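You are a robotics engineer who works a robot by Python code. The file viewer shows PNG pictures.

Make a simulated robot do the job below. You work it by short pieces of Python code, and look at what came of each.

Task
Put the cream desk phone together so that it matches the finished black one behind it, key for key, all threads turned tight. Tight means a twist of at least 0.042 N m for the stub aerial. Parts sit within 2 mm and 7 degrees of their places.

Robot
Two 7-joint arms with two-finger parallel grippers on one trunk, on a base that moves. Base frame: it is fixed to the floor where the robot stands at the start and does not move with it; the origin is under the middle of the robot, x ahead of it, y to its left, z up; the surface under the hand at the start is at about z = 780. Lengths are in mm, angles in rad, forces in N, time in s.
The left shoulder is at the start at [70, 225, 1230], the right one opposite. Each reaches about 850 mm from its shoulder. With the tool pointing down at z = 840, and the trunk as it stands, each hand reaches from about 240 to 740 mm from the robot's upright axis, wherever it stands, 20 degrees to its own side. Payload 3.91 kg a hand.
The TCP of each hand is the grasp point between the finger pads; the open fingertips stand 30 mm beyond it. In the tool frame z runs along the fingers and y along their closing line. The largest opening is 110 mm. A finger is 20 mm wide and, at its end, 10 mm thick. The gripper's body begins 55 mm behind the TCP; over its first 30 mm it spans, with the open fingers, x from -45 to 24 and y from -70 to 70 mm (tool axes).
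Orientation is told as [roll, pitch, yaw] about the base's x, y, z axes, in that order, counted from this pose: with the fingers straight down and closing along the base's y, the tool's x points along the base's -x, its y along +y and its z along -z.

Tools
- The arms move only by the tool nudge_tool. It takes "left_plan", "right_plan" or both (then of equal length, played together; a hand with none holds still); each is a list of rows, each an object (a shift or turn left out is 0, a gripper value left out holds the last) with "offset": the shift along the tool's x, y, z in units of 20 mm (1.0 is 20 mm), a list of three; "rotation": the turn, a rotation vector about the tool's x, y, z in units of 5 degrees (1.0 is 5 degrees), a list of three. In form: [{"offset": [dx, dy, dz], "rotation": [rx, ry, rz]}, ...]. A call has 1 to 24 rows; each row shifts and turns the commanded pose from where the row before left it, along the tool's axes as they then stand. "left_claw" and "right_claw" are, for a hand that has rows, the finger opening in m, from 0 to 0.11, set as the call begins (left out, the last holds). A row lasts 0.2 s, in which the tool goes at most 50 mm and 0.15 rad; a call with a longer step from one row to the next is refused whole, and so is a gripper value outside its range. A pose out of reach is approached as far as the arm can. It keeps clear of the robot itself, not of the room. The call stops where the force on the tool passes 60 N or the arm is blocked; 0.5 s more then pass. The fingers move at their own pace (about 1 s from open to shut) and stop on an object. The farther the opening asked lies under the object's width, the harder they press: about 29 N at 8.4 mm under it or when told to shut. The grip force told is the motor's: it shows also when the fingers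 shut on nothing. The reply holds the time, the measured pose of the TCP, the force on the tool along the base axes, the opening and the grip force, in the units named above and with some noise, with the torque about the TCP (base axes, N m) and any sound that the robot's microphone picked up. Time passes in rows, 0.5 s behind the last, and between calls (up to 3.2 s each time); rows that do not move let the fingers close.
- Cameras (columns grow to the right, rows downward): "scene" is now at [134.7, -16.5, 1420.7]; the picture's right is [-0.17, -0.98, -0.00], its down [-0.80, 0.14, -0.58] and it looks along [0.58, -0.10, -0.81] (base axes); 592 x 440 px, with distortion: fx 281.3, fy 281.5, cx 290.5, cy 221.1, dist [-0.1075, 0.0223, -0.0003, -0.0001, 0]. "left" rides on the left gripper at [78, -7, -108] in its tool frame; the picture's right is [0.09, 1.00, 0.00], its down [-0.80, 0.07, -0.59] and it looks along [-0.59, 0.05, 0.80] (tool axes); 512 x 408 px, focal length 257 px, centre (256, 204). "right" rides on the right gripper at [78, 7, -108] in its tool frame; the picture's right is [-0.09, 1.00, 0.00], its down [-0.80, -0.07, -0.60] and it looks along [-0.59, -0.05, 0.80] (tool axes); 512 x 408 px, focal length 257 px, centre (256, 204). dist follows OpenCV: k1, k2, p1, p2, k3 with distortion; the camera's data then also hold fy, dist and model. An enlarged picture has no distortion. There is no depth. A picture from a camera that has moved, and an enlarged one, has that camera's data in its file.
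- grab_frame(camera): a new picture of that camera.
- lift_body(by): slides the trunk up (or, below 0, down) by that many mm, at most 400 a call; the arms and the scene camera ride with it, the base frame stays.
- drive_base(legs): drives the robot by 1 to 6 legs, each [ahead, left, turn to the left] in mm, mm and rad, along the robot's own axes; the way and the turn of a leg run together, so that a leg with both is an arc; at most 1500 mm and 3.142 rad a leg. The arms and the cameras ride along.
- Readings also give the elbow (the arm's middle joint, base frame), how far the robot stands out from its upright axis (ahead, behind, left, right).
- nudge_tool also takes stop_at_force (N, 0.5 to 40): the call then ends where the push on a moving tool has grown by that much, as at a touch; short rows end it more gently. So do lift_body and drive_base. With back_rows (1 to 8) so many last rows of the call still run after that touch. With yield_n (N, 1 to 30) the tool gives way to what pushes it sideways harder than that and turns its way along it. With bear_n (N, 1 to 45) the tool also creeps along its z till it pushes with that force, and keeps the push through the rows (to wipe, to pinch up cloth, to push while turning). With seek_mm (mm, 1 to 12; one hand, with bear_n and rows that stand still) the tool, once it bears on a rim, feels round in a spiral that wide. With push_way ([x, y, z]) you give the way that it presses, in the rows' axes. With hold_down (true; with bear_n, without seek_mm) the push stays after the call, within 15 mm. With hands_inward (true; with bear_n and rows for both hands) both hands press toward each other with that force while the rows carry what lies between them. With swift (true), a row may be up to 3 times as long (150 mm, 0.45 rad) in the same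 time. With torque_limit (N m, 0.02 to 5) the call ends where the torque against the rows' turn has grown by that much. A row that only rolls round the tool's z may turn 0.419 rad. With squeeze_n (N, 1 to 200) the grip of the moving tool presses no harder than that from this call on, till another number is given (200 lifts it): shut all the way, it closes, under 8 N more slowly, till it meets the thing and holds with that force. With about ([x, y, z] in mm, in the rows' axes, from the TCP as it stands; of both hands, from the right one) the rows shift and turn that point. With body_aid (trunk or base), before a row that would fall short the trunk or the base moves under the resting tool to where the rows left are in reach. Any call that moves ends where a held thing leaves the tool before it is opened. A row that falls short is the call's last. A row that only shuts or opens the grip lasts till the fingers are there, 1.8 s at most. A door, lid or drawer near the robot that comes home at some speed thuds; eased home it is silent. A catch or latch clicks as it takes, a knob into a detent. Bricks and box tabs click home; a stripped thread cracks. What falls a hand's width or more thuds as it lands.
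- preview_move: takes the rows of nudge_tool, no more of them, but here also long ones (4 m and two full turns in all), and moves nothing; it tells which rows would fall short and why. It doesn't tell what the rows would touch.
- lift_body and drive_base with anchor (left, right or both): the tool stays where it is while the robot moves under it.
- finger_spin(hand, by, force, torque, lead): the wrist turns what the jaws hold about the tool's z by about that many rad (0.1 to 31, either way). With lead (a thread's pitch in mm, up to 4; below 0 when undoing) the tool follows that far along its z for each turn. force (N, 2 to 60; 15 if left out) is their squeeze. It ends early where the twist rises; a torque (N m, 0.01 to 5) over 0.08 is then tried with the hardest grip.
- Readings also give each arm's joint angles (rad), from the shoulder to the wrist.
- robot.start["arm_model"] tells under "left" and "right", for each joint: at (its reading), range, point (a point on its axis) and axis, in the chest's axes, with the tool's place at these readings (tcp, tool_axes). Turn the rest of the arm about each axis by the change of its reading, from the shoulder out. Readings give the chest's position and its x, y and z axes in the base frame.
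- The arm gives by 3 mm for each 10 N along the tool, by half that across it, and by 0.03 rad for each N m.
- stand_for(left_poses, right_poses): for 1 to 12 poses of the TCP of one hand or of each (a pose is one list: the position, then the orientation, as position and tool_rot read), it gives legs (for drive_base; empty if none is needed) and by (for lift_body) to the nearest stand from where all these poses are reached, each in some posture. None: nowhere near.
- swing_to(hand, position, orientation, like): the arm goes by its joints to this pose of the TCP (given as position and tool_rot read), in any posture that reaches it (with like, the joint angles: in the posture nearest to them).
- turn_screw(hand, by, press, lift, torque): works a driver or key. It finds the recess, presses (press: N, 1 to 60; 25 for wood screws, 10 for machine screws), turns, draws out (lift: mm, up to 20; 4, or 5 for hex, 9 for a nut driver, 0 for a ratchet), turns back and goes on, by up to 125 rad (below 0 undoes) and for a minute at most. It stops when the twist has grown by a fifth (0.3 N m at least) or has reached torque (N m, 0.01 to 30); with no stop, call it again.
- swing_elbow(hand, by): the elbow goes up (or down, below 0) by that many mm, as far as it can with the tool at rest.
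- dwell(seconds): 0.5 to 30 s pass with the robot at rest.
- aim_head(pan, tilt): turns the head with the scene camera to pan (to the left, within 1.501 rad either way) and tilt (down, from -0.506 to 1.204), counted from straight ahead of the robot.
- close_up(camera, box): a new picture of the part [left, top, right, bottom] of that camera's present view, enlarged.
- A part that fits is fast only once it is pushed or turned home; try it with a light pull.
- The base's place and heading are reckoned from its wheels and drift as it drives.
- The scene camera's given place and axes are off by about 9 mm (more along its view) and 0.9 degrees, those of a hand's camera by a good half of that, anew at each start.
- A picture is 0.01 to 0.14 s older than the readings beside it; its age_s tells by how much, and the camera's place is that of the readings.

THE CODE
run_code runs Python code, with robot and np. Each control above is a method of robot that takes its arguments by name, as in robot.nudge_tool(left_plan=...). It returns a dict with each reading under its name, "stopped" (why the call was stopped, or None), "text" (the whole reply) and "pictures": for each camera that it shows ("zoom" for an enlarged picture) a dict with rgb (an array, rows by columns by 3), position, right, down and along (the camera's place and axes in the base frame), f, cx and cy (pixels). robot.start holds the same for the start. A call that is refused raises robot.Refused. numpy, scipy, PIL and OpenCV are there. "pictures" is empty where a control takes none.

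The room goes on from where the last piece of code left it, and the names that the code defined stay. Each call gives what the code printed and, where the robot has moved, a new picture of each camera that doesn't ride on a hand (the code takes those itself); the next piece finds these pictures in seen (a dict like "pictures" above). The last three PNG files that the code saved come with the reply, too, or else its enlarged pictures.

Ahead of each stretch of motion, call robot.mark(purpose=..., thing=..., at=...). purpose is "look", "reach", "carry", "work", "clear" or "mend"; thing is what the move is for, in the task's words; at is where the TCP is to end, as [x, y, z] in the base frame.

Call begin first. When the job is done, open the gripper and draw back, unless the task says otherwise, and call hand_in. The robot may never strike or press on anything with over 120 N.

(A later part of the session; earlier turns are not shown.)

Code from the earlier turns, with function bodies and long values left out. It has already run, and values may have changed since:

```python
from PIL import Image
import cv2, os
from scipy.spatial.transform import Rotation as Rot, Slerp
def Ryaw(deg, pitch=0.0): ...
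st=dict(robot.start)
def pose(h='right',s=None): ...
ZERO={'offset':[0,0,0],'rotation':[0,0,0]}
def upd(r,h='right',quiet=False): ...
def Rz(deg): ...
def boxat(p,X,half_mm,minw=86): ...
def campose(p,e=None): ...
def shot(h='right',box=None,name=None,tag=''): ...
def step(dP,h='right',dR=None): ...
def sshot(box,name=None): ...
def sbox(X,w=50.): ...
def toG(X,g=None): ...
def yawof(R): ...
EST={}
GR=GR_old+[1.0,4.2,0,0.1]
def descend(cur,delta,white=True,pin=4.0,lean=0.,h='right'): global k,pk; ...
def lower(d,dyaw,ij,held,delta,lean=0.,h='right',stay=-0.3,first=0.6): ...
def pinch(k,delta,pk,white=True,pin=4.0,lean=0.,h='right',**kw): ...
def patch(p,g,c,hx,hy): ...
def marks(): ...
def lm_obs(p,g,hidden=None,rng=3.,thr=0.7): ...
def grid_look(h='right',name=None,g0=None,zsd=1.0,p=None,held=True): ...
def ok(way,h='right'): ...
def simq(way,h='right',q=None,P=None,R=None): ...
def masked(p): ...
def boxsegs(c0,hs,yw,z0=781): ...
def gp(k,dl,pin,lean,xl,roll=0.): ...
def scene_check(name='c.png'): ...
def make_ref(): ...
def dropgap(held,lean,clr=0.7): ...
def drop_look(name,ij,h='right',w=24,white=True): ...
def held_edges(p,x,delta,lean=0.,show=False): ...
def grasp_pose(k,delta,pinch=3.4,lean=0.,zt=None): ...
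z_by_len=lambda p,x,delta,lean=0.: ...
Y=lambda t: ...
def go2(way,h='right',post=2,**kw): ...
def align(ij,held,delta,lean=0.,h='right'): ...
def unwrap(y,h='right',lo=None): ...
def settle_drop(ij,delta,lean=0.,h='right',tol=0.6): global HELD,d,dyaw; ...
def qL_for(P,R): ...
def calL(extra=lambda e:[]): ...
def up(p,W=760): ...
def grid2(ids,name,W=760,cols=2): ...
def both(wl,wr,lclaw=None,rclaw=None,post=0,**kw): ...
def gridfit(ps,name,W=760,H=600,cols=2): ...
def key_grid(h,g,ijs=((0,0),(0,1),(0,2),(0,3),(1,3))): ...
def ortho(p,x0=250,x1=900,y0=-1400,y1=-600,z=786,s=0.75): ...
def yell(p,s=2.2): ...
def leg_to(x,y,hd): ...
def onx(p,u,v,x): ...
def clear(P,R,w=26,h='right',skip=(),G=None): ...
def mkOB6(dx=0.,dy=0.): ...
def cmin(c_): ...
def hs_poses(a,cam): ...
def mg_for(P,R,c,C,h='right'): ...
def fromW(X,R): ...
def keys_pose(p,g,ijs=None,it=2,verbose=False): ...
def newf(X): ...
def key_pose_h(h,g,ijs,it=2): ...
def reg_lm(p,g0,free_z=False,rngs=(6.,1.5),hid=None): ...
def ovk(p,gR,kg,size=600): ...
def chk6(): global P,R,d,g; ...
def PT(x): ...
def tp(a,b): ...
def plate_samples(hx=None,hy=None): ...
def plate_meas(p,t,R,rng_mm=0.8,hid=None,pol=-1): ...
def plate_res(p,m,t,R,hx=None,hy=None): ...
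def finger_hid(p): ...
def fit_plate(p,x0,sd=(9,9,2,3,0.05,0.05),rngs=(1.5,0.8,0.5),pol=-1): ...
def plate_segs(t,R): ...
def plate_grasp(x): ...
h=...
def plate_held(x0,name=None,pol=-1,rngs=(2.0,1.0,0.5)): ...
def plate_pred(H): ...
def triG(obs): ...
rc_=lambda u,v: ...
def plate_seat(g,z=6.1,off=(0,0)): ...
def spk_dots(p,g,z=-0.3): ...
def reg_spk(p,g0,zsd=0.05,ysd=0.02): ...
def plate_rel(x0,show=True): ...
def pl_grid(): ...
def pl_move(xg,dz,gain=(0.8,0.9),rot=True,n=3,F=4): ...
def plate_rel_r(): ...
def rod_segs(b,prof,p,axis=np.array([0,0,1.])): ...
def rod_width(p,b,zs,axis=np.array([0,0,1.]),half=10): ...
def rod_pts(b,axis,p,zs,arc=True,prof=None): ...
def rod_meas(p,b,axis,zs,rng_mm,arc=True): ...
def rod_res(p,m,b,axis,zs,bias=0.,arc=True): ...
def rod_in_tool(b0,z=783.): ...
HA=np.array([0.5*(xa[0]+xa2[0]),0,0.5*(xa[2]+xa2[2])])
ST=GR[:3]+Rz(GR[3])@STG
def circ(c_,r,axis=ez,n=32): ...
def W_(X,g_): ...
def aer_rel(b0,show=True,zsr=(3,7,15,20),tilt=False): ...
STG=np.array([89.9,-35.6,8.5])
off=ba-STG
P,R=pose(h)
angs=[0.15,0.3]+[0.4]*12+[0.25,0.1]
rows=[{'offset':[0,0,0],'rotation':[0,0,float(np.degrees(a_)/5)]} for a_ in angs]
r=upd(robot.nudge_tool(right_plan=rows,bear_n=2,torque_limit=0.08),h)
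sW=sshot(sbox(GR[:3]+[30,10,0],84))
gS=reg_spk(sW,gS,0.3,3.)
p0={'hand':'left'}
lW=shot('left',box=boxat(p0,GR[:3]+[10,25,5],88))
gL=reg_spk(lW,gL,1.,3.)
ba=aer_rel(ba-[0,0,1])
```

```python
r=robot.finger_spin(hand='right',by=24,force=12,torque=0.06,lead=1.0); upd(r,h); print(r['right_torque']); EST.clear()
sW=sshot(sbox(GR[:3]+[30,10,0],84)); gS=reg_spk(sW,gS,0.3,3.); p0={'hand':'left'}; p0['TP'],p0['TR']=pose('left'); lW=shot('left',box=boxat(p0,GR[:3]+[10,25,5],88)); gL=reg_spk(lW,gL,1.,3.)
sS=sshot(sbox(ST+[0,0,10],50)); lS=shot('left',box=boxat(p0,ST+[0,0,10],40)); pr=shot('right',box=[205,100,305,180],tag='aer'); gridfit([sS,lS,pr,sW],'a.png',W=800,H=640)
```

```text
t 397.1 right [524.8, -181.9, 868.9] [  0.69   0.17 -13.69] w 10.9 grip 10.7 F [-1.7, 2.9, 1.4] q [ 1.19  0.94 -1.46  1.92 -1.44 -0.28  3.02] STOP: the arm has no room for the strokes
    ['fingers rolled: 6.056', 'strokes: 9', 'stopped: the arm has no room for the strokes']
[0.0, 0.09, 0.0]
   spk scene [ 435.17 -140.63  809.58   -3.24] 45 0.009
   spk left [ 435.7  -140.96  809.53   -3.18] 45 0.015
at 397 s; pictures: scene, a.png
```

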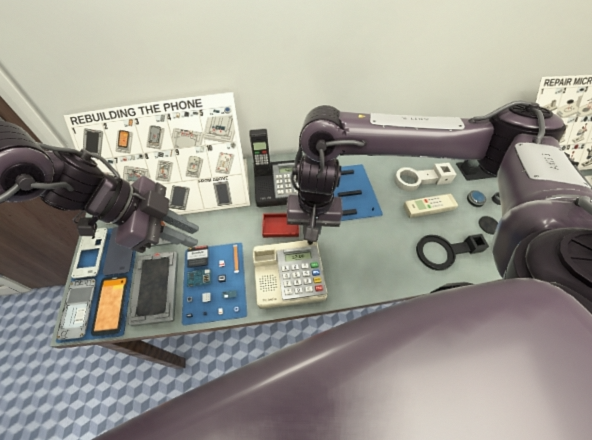

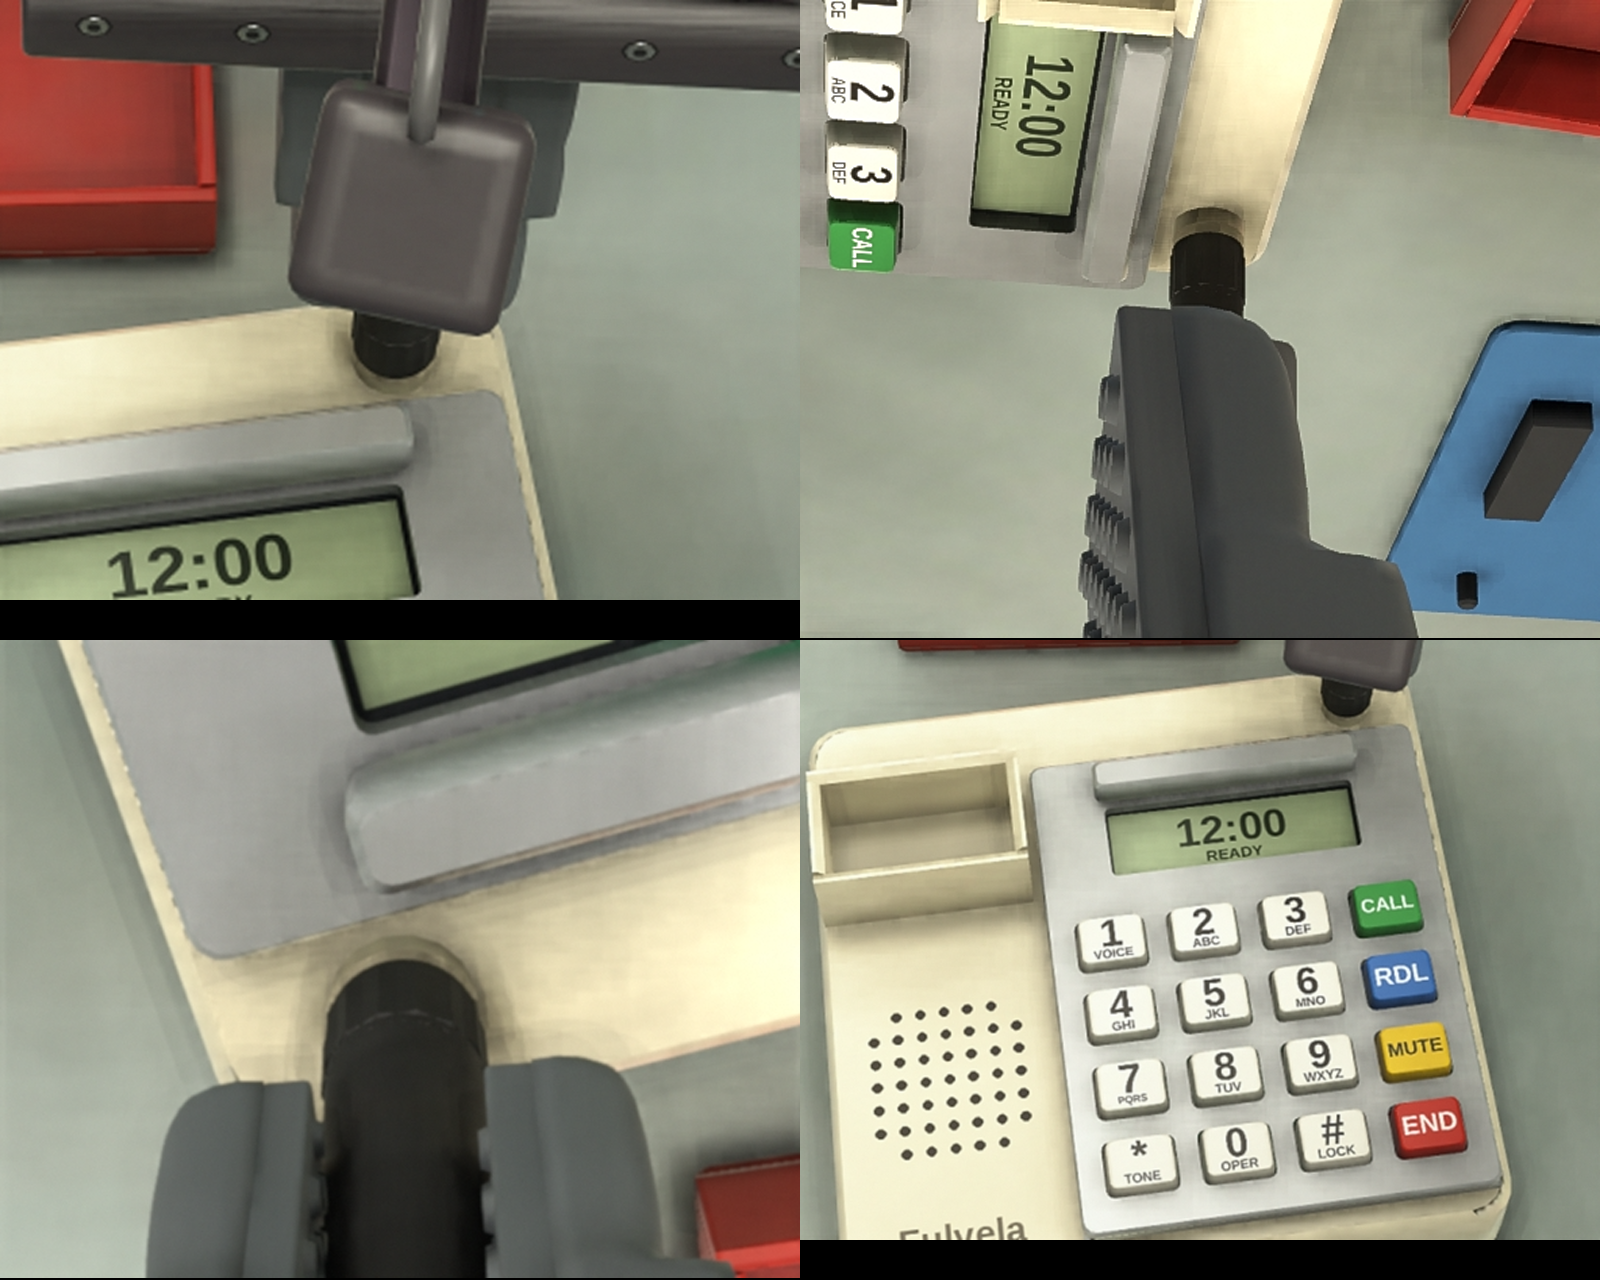

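```python
ba=aer_rel(ba-[0,0,1],zsr=(3,))
def roll_rows(total,dP=np.zeros(3),Rend=None,wmax=0.4):
    n=int(np.ceil(abs(total)/wmax))+2; k_=np.arange(n)+0.5; w_=np.minimum(1,np.minimum(k_,n-k_)/1.8); w_/=w_.sum()
    while (abs(total)*w_).max()>wmax+0.012: n+=1; k_=np.arange(n)+0.5; w_=np.minimum(1,np.minimum(k_,n-k_)/1.8); w_/=w_.sum()
    return [{'offset':[0,0,0],'rotation':[0,0,float(np.degrees(total*a_)/5)]} for a_ in w_]
P,R=pose(h); tgt=np.array([523.2,-180.6,872.0]); Rl=Ryaw(yawof(R))
rows=[ZERO,ZERO,step(tgt-P,h,Rl)]+roll_rows(-5.7); print(len(rows),robot.preview_move(right_plan=rows)['text'])
r=upd(robot.nudge_tool(right_plan=rows,right_claw=0.022),h)
b,xa,im=rod_in_tool(W_(ba,GR),z=810+ba[2]); Image.fromarray(im).save('b.png')
```

```text
spk scene [ 435.21 -140.63  809.47   -3.24] 45 0.009
   spk left [ 435.69 -140.97  809.52   -3.18] 45 0.015
   aerial base in grid [ 90.04 -35.68   5.11] offset from stud top [ 0.14 -0.08 -3.39] [16, 14] 1.04
20 right hand would fall short: row 3 (row 3: joint 5, 7 at its end (1 is at the shoulder); short by 5.0 mm and 0.017 rad; another posture of the arm reaches the last pose; with body_aid the robot looks for a place from which the rows are in reach)
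t 398.2 right [524.8, -181.9, 869.0] [  0.63   0.29 -13.69] w 22.0 grip 0.0 F [0.3, -0.8, 0.4] q [ 1.15  0.94 -1.42  1.91 -1.46 -0.29  3.01] STOP: None
    ['right hand out of reach, approached as far as the arm can: row 3 (row 3: joint 5, 7 at its end (1 is at the shoulder); short by 5.0 mm and 0.017 rad)', "right joints allow a turn about the tool's z of: [0.0, -6.109]"]
   rod [ 522.96 -180.13  815.11] in tool [ 1.94  0.69 53.91] 30
at 398 s; pictures: scene, a.png, b.png
```

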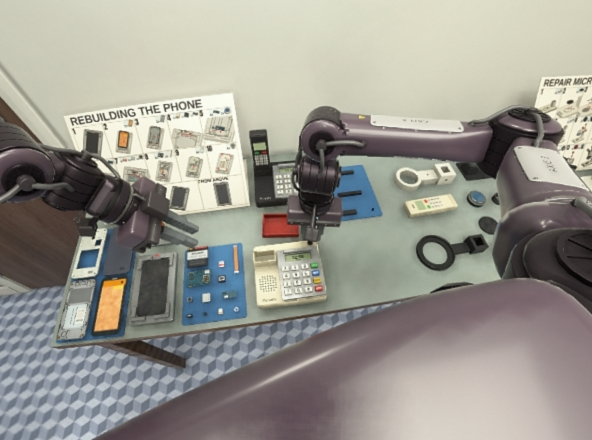

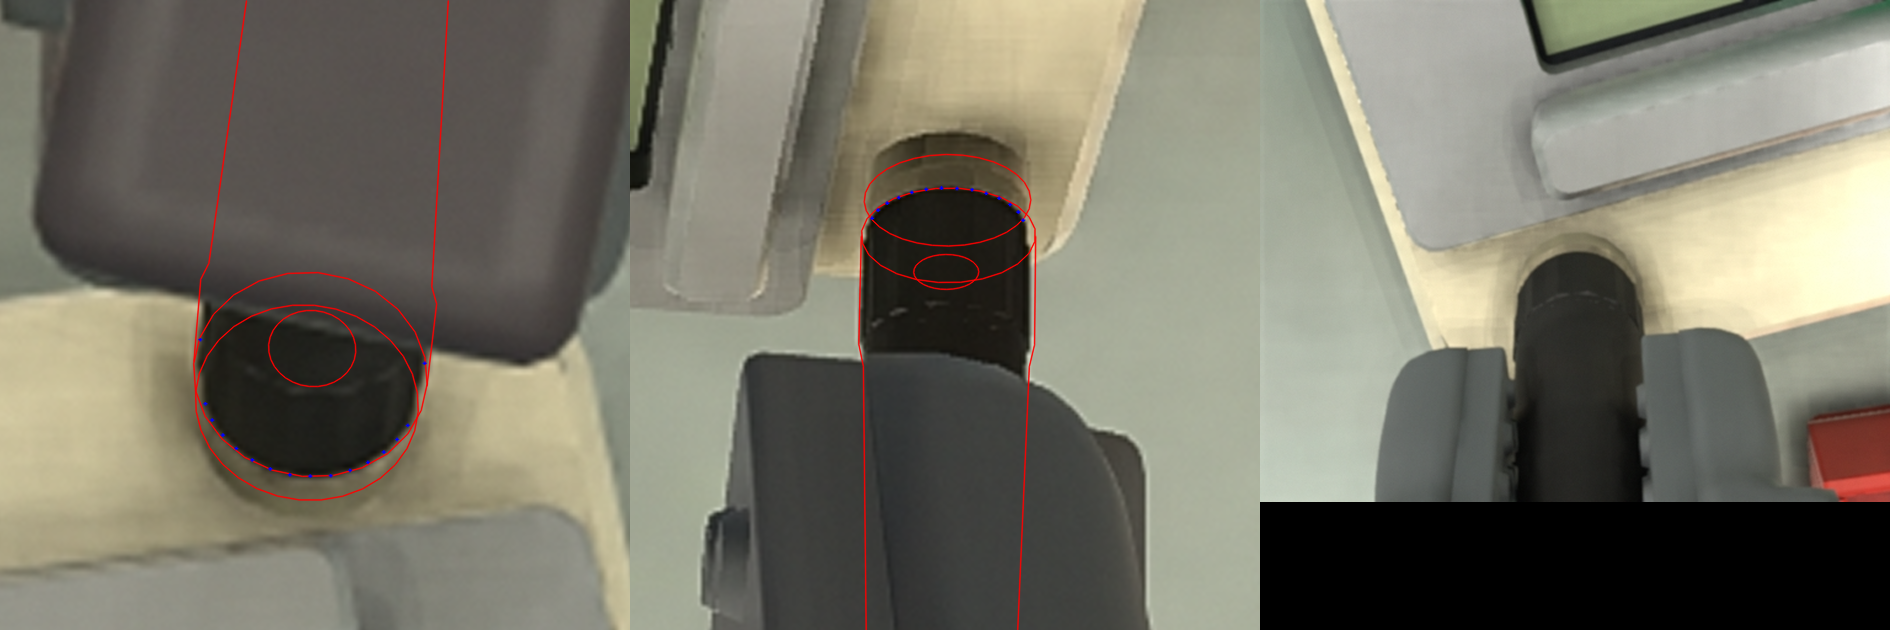

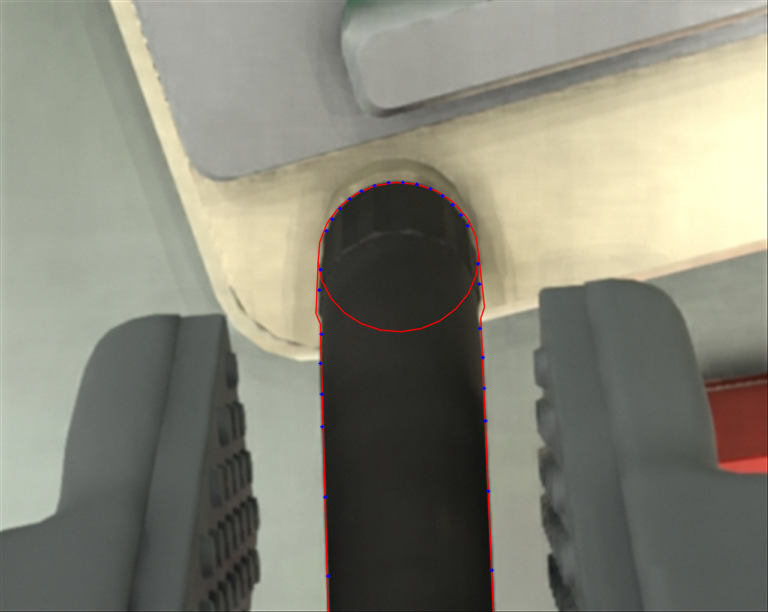

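```python
def rewind_rows(total,tgt,level=True,at_=4):
    P,R=pose(h); rows=roll_rows(total); Rc=R@Rot.from_rotvec([0,0,np.radians(5*sum(r_['rotation'][2] for r_ in rows[:at_]))]).as_matrix()
    Rl=Ryaw(yawof(Rc)) if level else Rc; rv=np.degrees(Rot.from_matrix(Rc.T@Rl).as_rotvec())/5; rv[2]=-1.5*np.sign(-total)
    rows.insert(at_,{'offset':(Rc.T@(np.array(tgt)-P)/20).tolist(),'rotation':rv.tolist()}); return rows
rows=rewind_rows(-5.55,[522.9,-180.2,872.0]); t=robot.preview_move(right_plan=rows)['text']; print(len(rows),t)
if 'every row is in reach' in t:
    r=upd(robot.nudge_tool(right_plan=rows),h)
    b,xa,im=rod_in_tool(W_(ba,GR),z=810+ba[2]); Image.fromarray(im).save('b.png')
```

```text
17 every row is in reach
t 402.1 right [523.4, -179.7, 871.7] [  0.06  -0.11 -48.07] w 22.0 grip 0.0 F [-1.1, -1.0, 0.3] q [ 1.81  0.82 -2.21  1.99 -1.08 -0.04 -2.49] STOP: None
    ["right joints allow a turn about the tool's z of: [5.585, -0.524]"]
   rod [ 523.12 -180.08  815.11] in tool [ 0.02 -0.52 56.59] 30
at 402 s; pictures: scene, b.png
```

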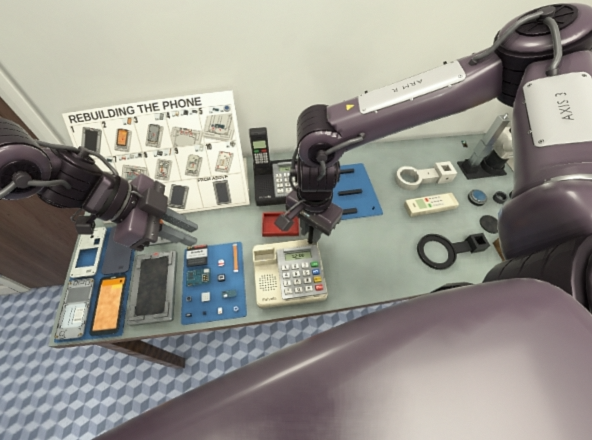

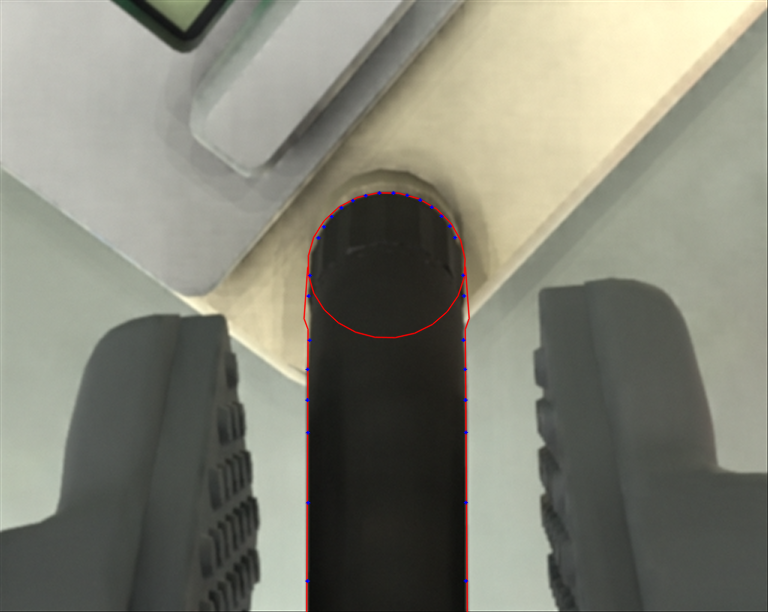

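```python
ba=aer_rel(ba,zsr=(3,))
b_,x_,im_=rod_in_tool(W_(ba,GR),z=810+ba[2])
print(pose('right')[0], yawof(pose('right')[1]), st['right_joint angles'])
```

```text
spk scene [ 435.23 -140.59  809.53   -3.24] 45 0.01
   spk left [ 435.64 -140.74  809.81   -3.19] 45 0.015
   aerial base in grid [ 90.07 -35.75   5.06] offset from stud top [ 0.17 -0.15 -3.44] [15, 14] 0.91
   rod [ 523.13 -180.1   815.06] in tool [-0.01 -0.52 56.64] 30
[ 523.4 -179.7  871.7] -48.07104441995523 [1.806, 0.817, -2.211, 1.993, -1.08, -0.042, -2.494]
at 402 s; pictures: a.png
```

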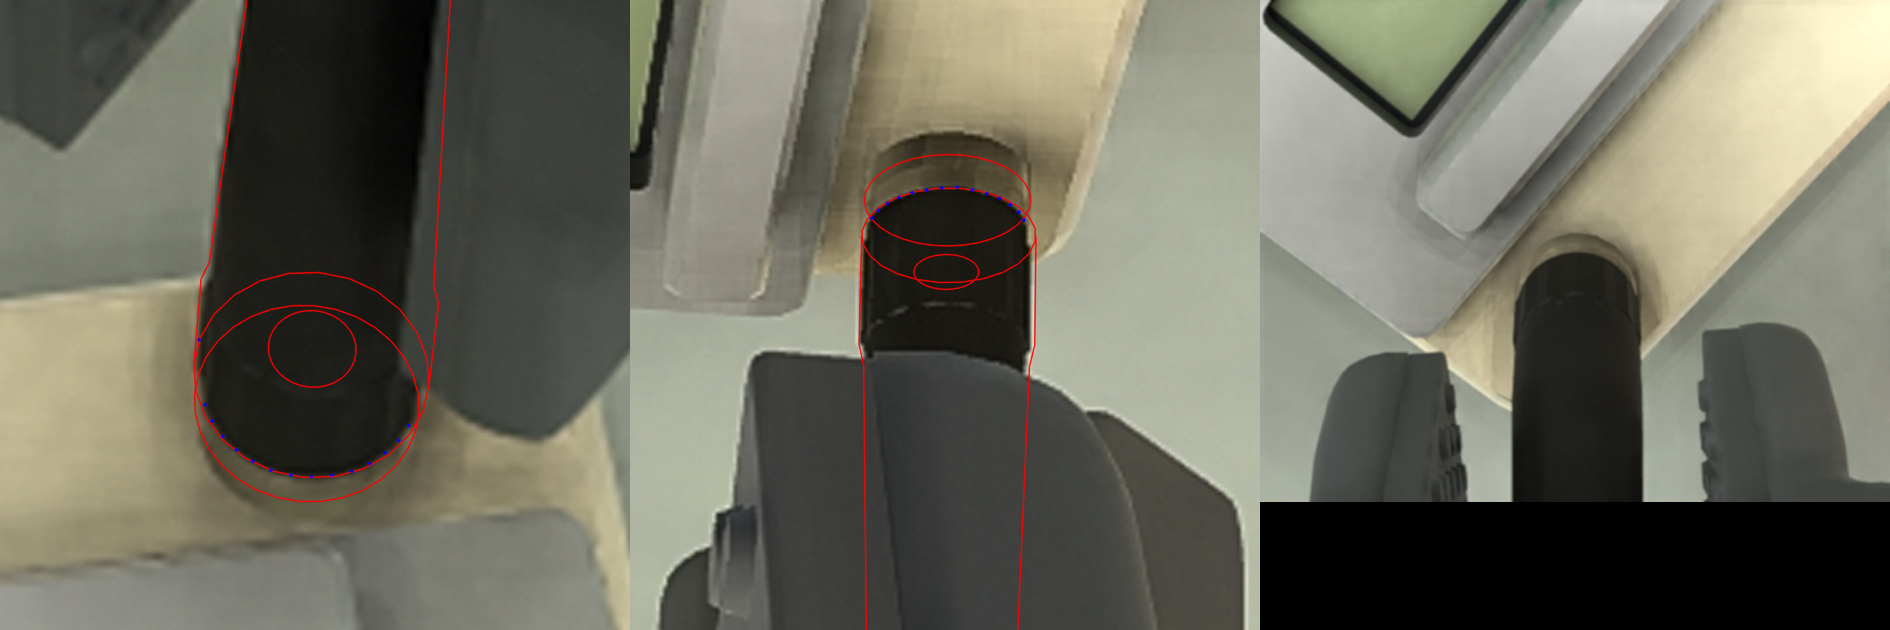

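```python
h='right'
P,R=pose(h)
robot.mark(purpose='work',thing='stub aerial',at=[523.0,-180.2,871.0])
r=upd(robot.nudge_tool(right_plan=[{'offset':[0,-0.45/20,0],'rotation':[0,0,0]},ZERO,ZERO,ZERO,ZERO,ZERO],right_claw=0.0,squeeze_n=12))
rows=roll_rows(5.2)
t=robot.preview_move(right_plan=rows)['text']; print(t)
if 'every row is in reach' in t and st['right_width']<13:
    r=upd(robot.nudge_tool(right_plan=rows,bear_n=2,torque_limit=0.08)); print(r['text'])
ba=aer_rel(ba-[0,0,0.8],zsr=(3,))
```

```text
t 404.2 right [523.1, -180.4, 872.2] [  0.     0.06 -48.13] w 11.2 grip 11.5 F [0.2, 1.8, -0.3] q [ 1.81  0.82 -2.21  2.   -1.08 -0.04 -2.5 ] STOP: None
    ["right joints allow a turn about the tool's z of: [5.585, -0.524]"]
every row is in reach
t 407.8 right [522.7, -180.4, 871.9] [-0.06  0.17 14.04] w 10.8 grip 10.8 F [-0.7, -0.2, 1.6] q [ 1.3   0.93 -1.57  1.94 -1.42 -0.23  2.58] STOP: None
    ["right joints allow a turn about the tool's z of: [0.349, -5.76]"]
t: 407.8
left_position: [489.1, 70.9, 1002.4]
left_tool_rot: [0.009, -0.591, -1.632]
left_force: [-0.3, -0.2, 0.0]
left_torque: [0.01, -0.01, 0.01]
left_width: 18.8
left_finger_force: 0.1
left_joint angles: [1.759, 0.726, -1.829, 1.854, -0.93, 0.478, 0.934]
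left_elbow: [257.5, 393.3, 1273.5]
right_position: [522.7, -180.4, 871.9]
right_tool_rot: [-0.001, 0.003, 0.245]
right_force: [-0.7, -0.2, 1.6]
right_torque: [0.04, -0.01, -0.01]
right_width: 10.8
right_finger_force: 10.8
right_joint angles: [1.297, 0.93, -1.573, 1.941, -1.421, -0.234, 2.583]
right_elbow: [439.8, -451.7, 1181.7]
right joints allow a turn about the tool's z of: [0.349, -5.76]
trunk travel left (down, up): [-730.0, 210.0]
robot x, y, heading: [72.3, -81.5, 0.268]
stands out: [528.0, 265.0, 481.0, 520.0]
chest position: [77.2, -80.5, 1235.3]
chest axes: [[0.9653, 0.2609, -0.0039], [-0.2609, 0.9654, 0.0004], [0.0038, 0.0007, 1.0]]
head pan, tilt: [-0.45, 0.979]
   spk scene [ 434.9  -140.71  809.81   -3.34] 45 0.01
   spk left [ 435.5  -140.75  809.81   -3.28] 45 0.015
   aerial base in grid [ 90.04 -35.55   4.4 ] offset from stud top [ 0.14  0.05 -4.1 ] [15, 14] 1.0
at 408 s; pictures: scene, a.png
```

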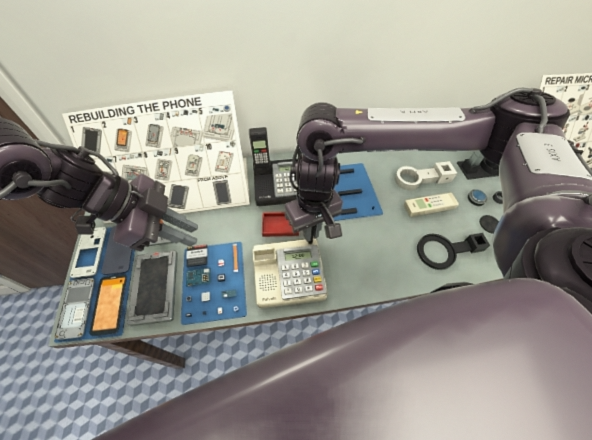

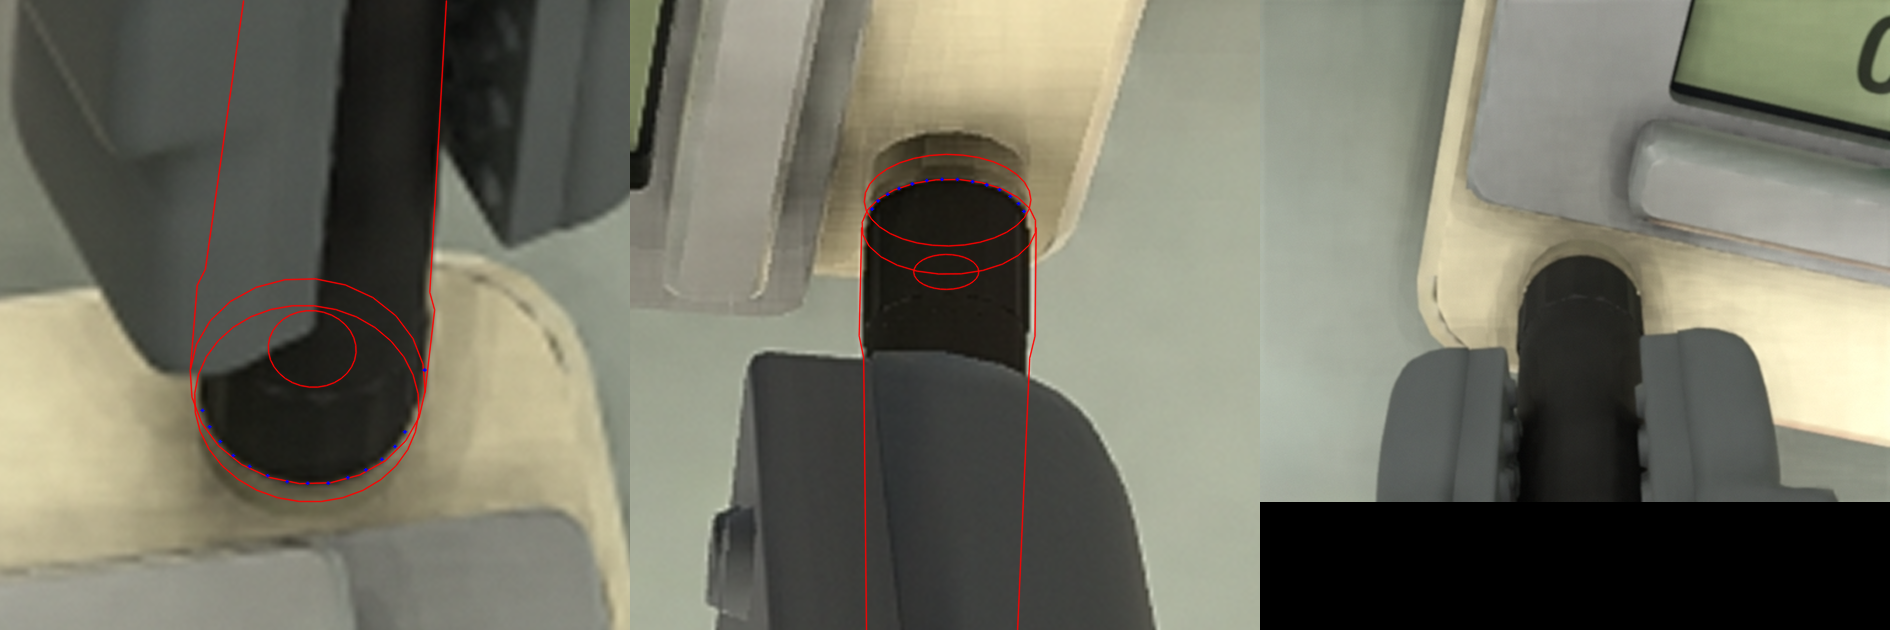

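```python
robot.mark(purpose='work',thing='stub aerial',at=[523.0,-180.2,871.0])
rows=[ZERO,ZERO,ZERO]+rewind_rows(-5.2,[523.0,-180.3,871.0])
print(len(rows))
t=robot.preview_move(right_plan=rows)['text']; print(t)
if 'every row is in reach' in t:
    r=upd(robot.nudge_tool(right_plan=rows,right_claw=0.022))
ba=aer_rel(ba,zsr=(3,))
b_,x_,im_=rod_in_tool(W_(ba,GR),z=810+ba[2])
```

```text
19
every row is in reach
t 412.3 right [521.7, -180.4, 869.6] [ -0.06  -0.11 -40.62] w 21.8 grip 0.0 F [0.6, 0.9, -0.6] q [ 1.79  0.82 -2.21  1.99 -1.08 -0.05 -2.63] STOP: None
    ["right joints allow a turn about the tool's z of: [5.76, -0.349]"]
   spk scene [ 435.07 -140.69  809.51   -3.33] 45 0.01
   spk left [ 435.59 -140.85  809.86   -3.26] 45 0.015
   aerial base in grid [ 90.   -35.7    4.33] offset from stud top [ 0.1  -0.1  -4.17] [16, 14] 1.01
   rod [ 522.12 -180.92  814.33] in tool [-0.55 -0.06 55.27] 30
at 412 s; pictures: scene, a.png
```

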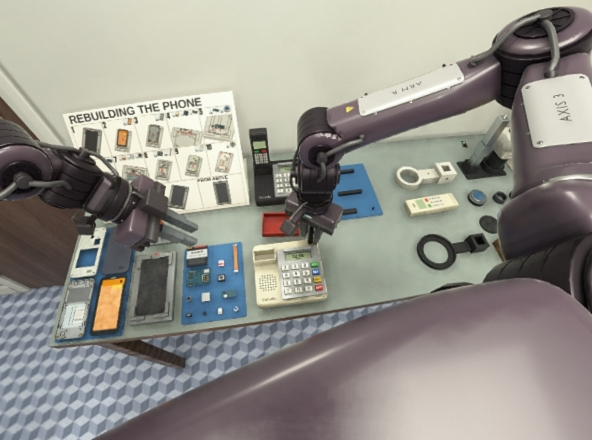

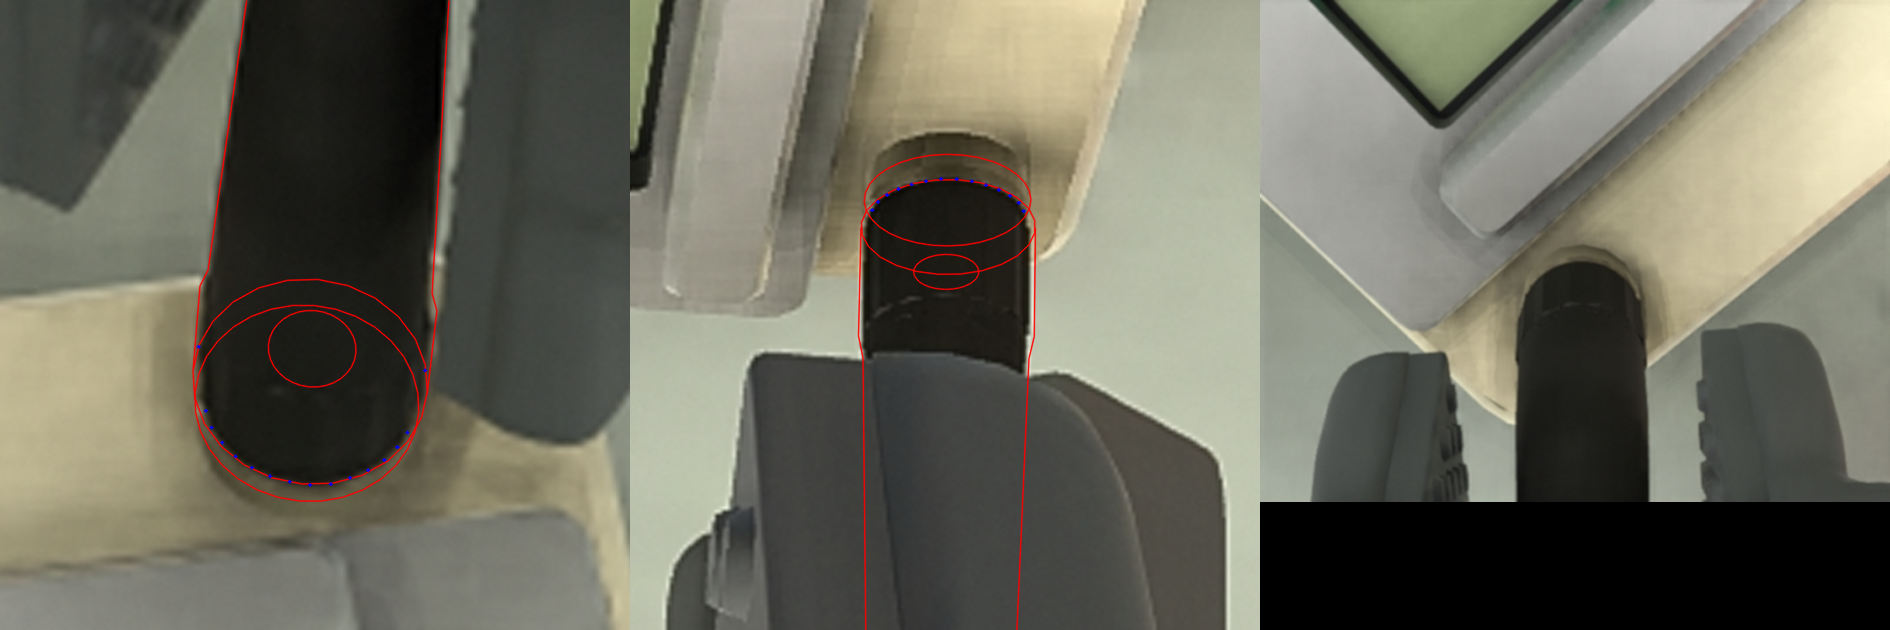

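```python
robot.mark(purpose='work',thing='stub aerial',at=[522.5,-180.4,868.5])
r=upd(robot.finger_spin(hand='right',by=10.0,force=12,torque=0.06,lead=1.0)); print(r['text'])
ba=aer_rel(ba-[0,0,1.0],zsr=(3,))
```

```text
t 438.9 right [523.4, -180.7, 869.3] [-0.23  0.29 76.72] w 18.9 grip 0.0 F [0.1, 0.0, 1.2] q [ 1.2   0.92 -1.46  1.93 -1.47 -0.28  1.48] STOP: the twist at the wrist rose to the torque asked for
    ['fingers rolled: 7.889', 'strokes: 4', 'stopped: the twist at the wrist rose to the torque asked for']
t: 438.9
left_position: [489.3, 70.9, 1002.3]
left_tool_rot: [0.009, -0.591, -1.632]
left_force: [-0.2, 0.0, -0.1]
left_mean force: [0.27, 0.09, 0.05]
left_torque: [-0.04, 0.0, -0.03]
left_width: 18.8
left_finger_force: 0.1
left_joint angles: [1.758, 0.724, -1.834, 1.854, -0.927, 0.476, 0.934]
left_elbow: [259.8, 393.0, 1276.5]
right_position: [523.4, -180.7, 869.3]
right_tool_rot: [-0.004, 0.005, 1.339]
right_force: [0.1, 0.0, 1.2]
right_mean force: [-0.1, -0.19, -0.05]
right_torque: [-0.01, 0.02, -0.02]
right_width: 18.9
right_finger_force: 0.0
right_joint angles: [1.201, 0.922, -1.464, 1.927, -1.47, -0.283, 1.475]
right_elbow: [434.6, -450.2, 1165.4]
trunk travel left (down, up): [-732.0, 208.0]
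robot x, y, heading: [72.3, -81.5, 0.268]
stands out: [528.0, 265.0, 481.0, 521.0]
chest position: [77.8, -80.6, 1236.0]
chest axes: [[0.9654, 0.2609, -0.0041], [-0.2609, 0.9654, 0.0004], [0.0041, 0.0007, 1.0]]
head pan, tilt: [-0.45, 0.979]
fingers rolled: 7.889
strokes: 4
stopped: the twist at the wrist rose to the torque asked for
   spk scene [ 435.11 -140.66  809.49   -3.34] 45 0.011
   spk left [ 435.62 -140.8   809.8    -3.28] 45 0.014
   aerial base in grid [ 89.43 -33.46   4.49] offset from stud top [-0.47  2.14 -4.01] [11, 14] 2.16
at 439 s; pictures: scene, a.png
```

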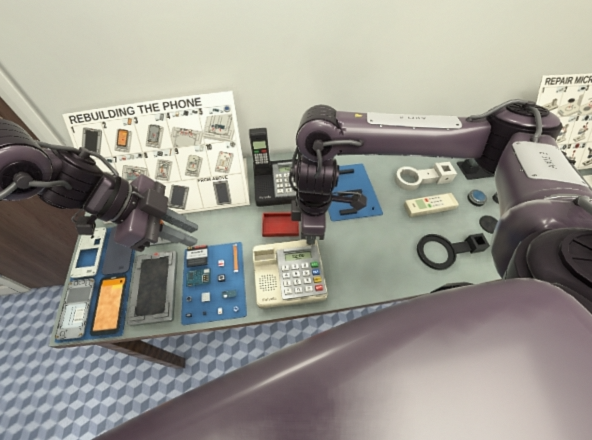

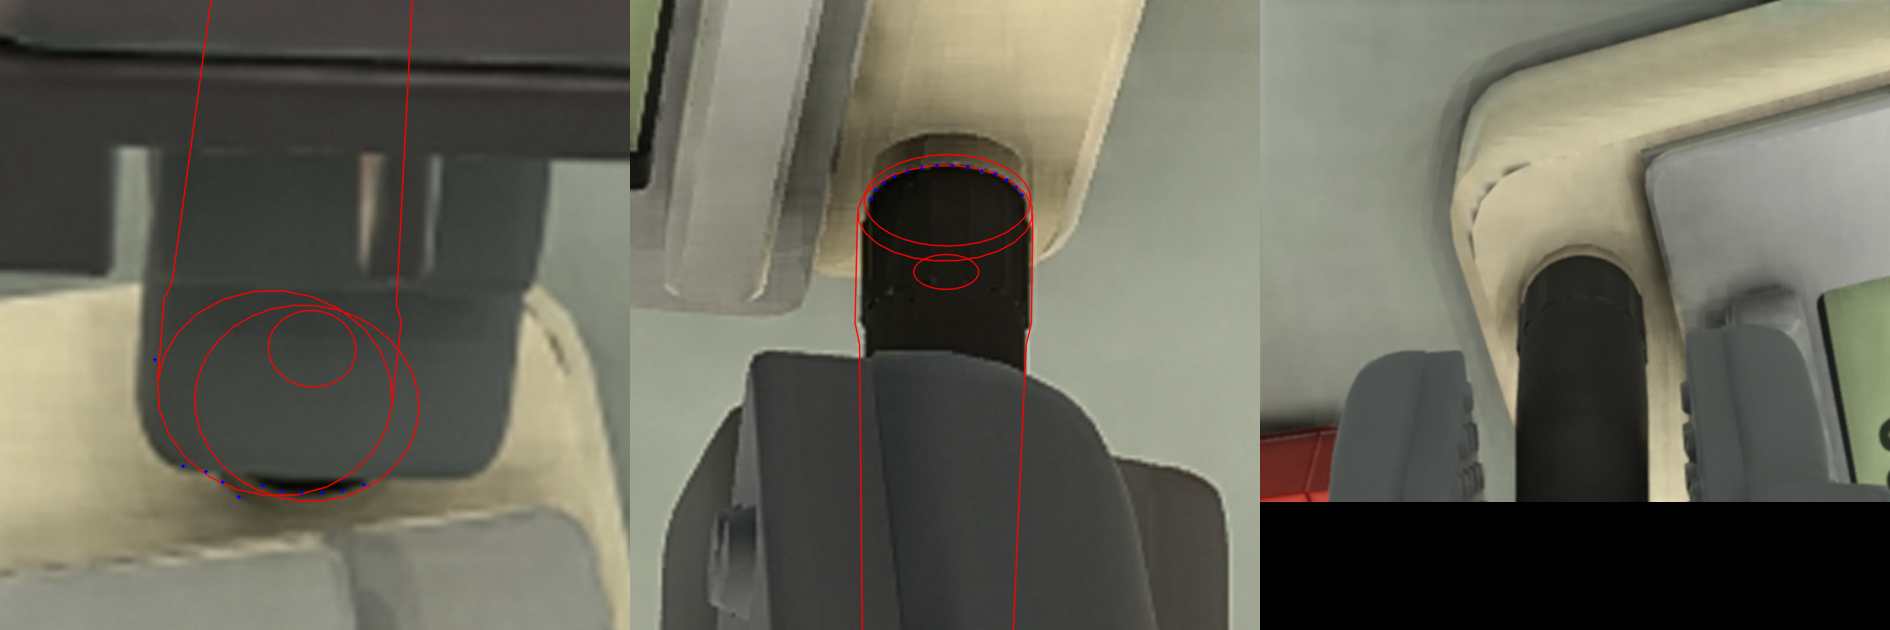

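```python
sH=sshot([395,175,467,229]); sC=sshot([245,232,293,268]); sB=sshot([225,120,329,208])
p0={'hand':'left'}; p0['TP'],p0['TR']=pose('left')
lF=shot('left'); lC=shot('left',box=boxat(p0,W_([60,79,12],GR),45))
gridfit([sH,sC,sB,lF,lC],'a.png',W=640,H=520,cols=3)
```

```text
at 439 s; pictures: a.png
```

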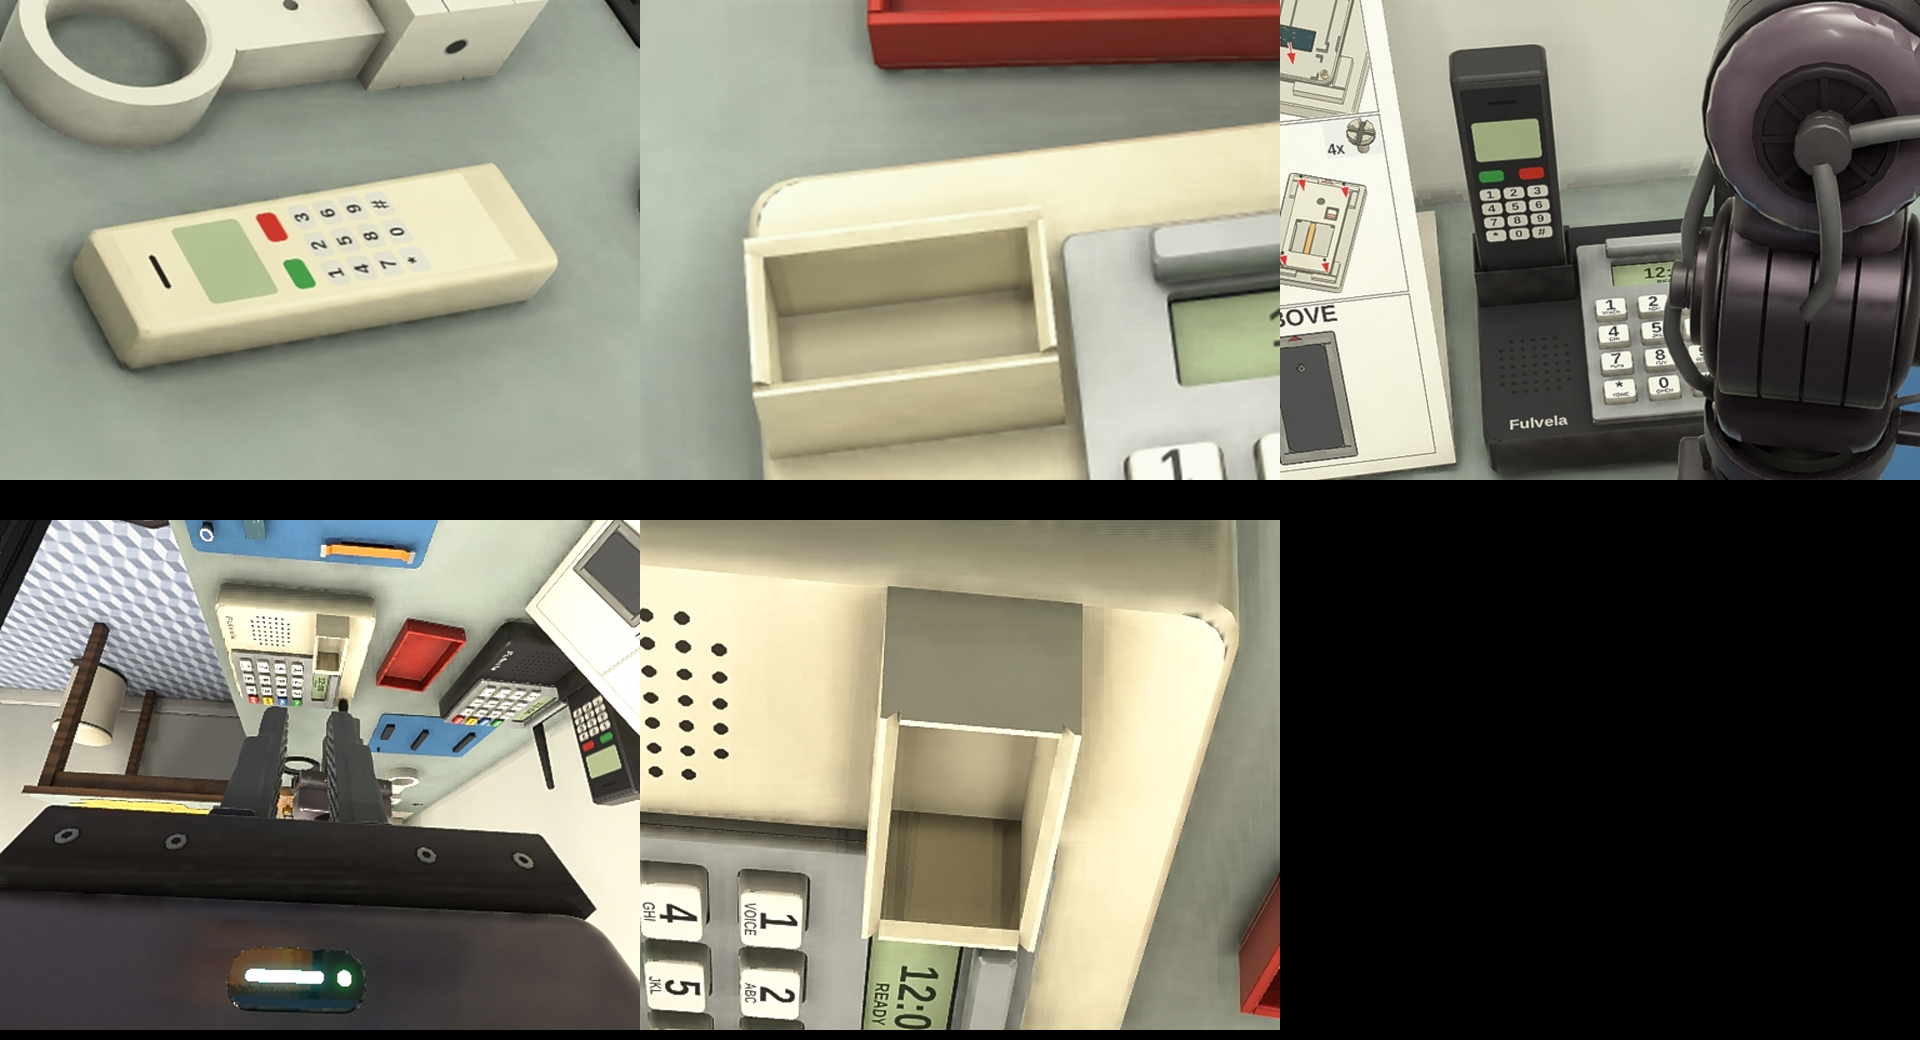

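```python
sW=sshot(sbox(GR[:3]+[30,10,0],84)); g1=reg_spk(sW,gS,1.,0.2)
lW=shot('left',box=boxat(p0,GR[:3]+[10,25,5],88)); g2=reg_spk(lW,gL,1.,0.2)
sC=sshot([250,243,282,267]); lC=shot('left',box=boxat(p0,W_([60,79,14],GR),36,minw=60))
a=cv2.resize(np.asarray(sC['rgb']).astype(np.uint8),None,fx=2,fy=2,interpolation=cv2.INTER_CUBIC); Image.fromarray(a).save('a.png')
a=cv2.resize(np.asarray(lC['rgb']).astype(np.uint8),None,fx=2,fy=2,interpolation=cv2.INTER_CUBIC); Image.fromarray(a).save('b.png')
print(np.asarray(sC['rgb']).shape,np.asarray(lC['rgb']).shape, toG(campose(sC)[0],g1), toG(campose(lC)[0],g2))
```

```text
spk scene [ 435.1  -140.66  809.51   -3.34] 45 0.01
   spk left [ 435.62 -140.8   809.8    -3.28] 45 0.015
(444, 592, 3) (408, 512, 3) [-239.496   49.408  611.142] [ 39.614 335.455 240.308]
at 439 s; pictures: a.png, b.png
```

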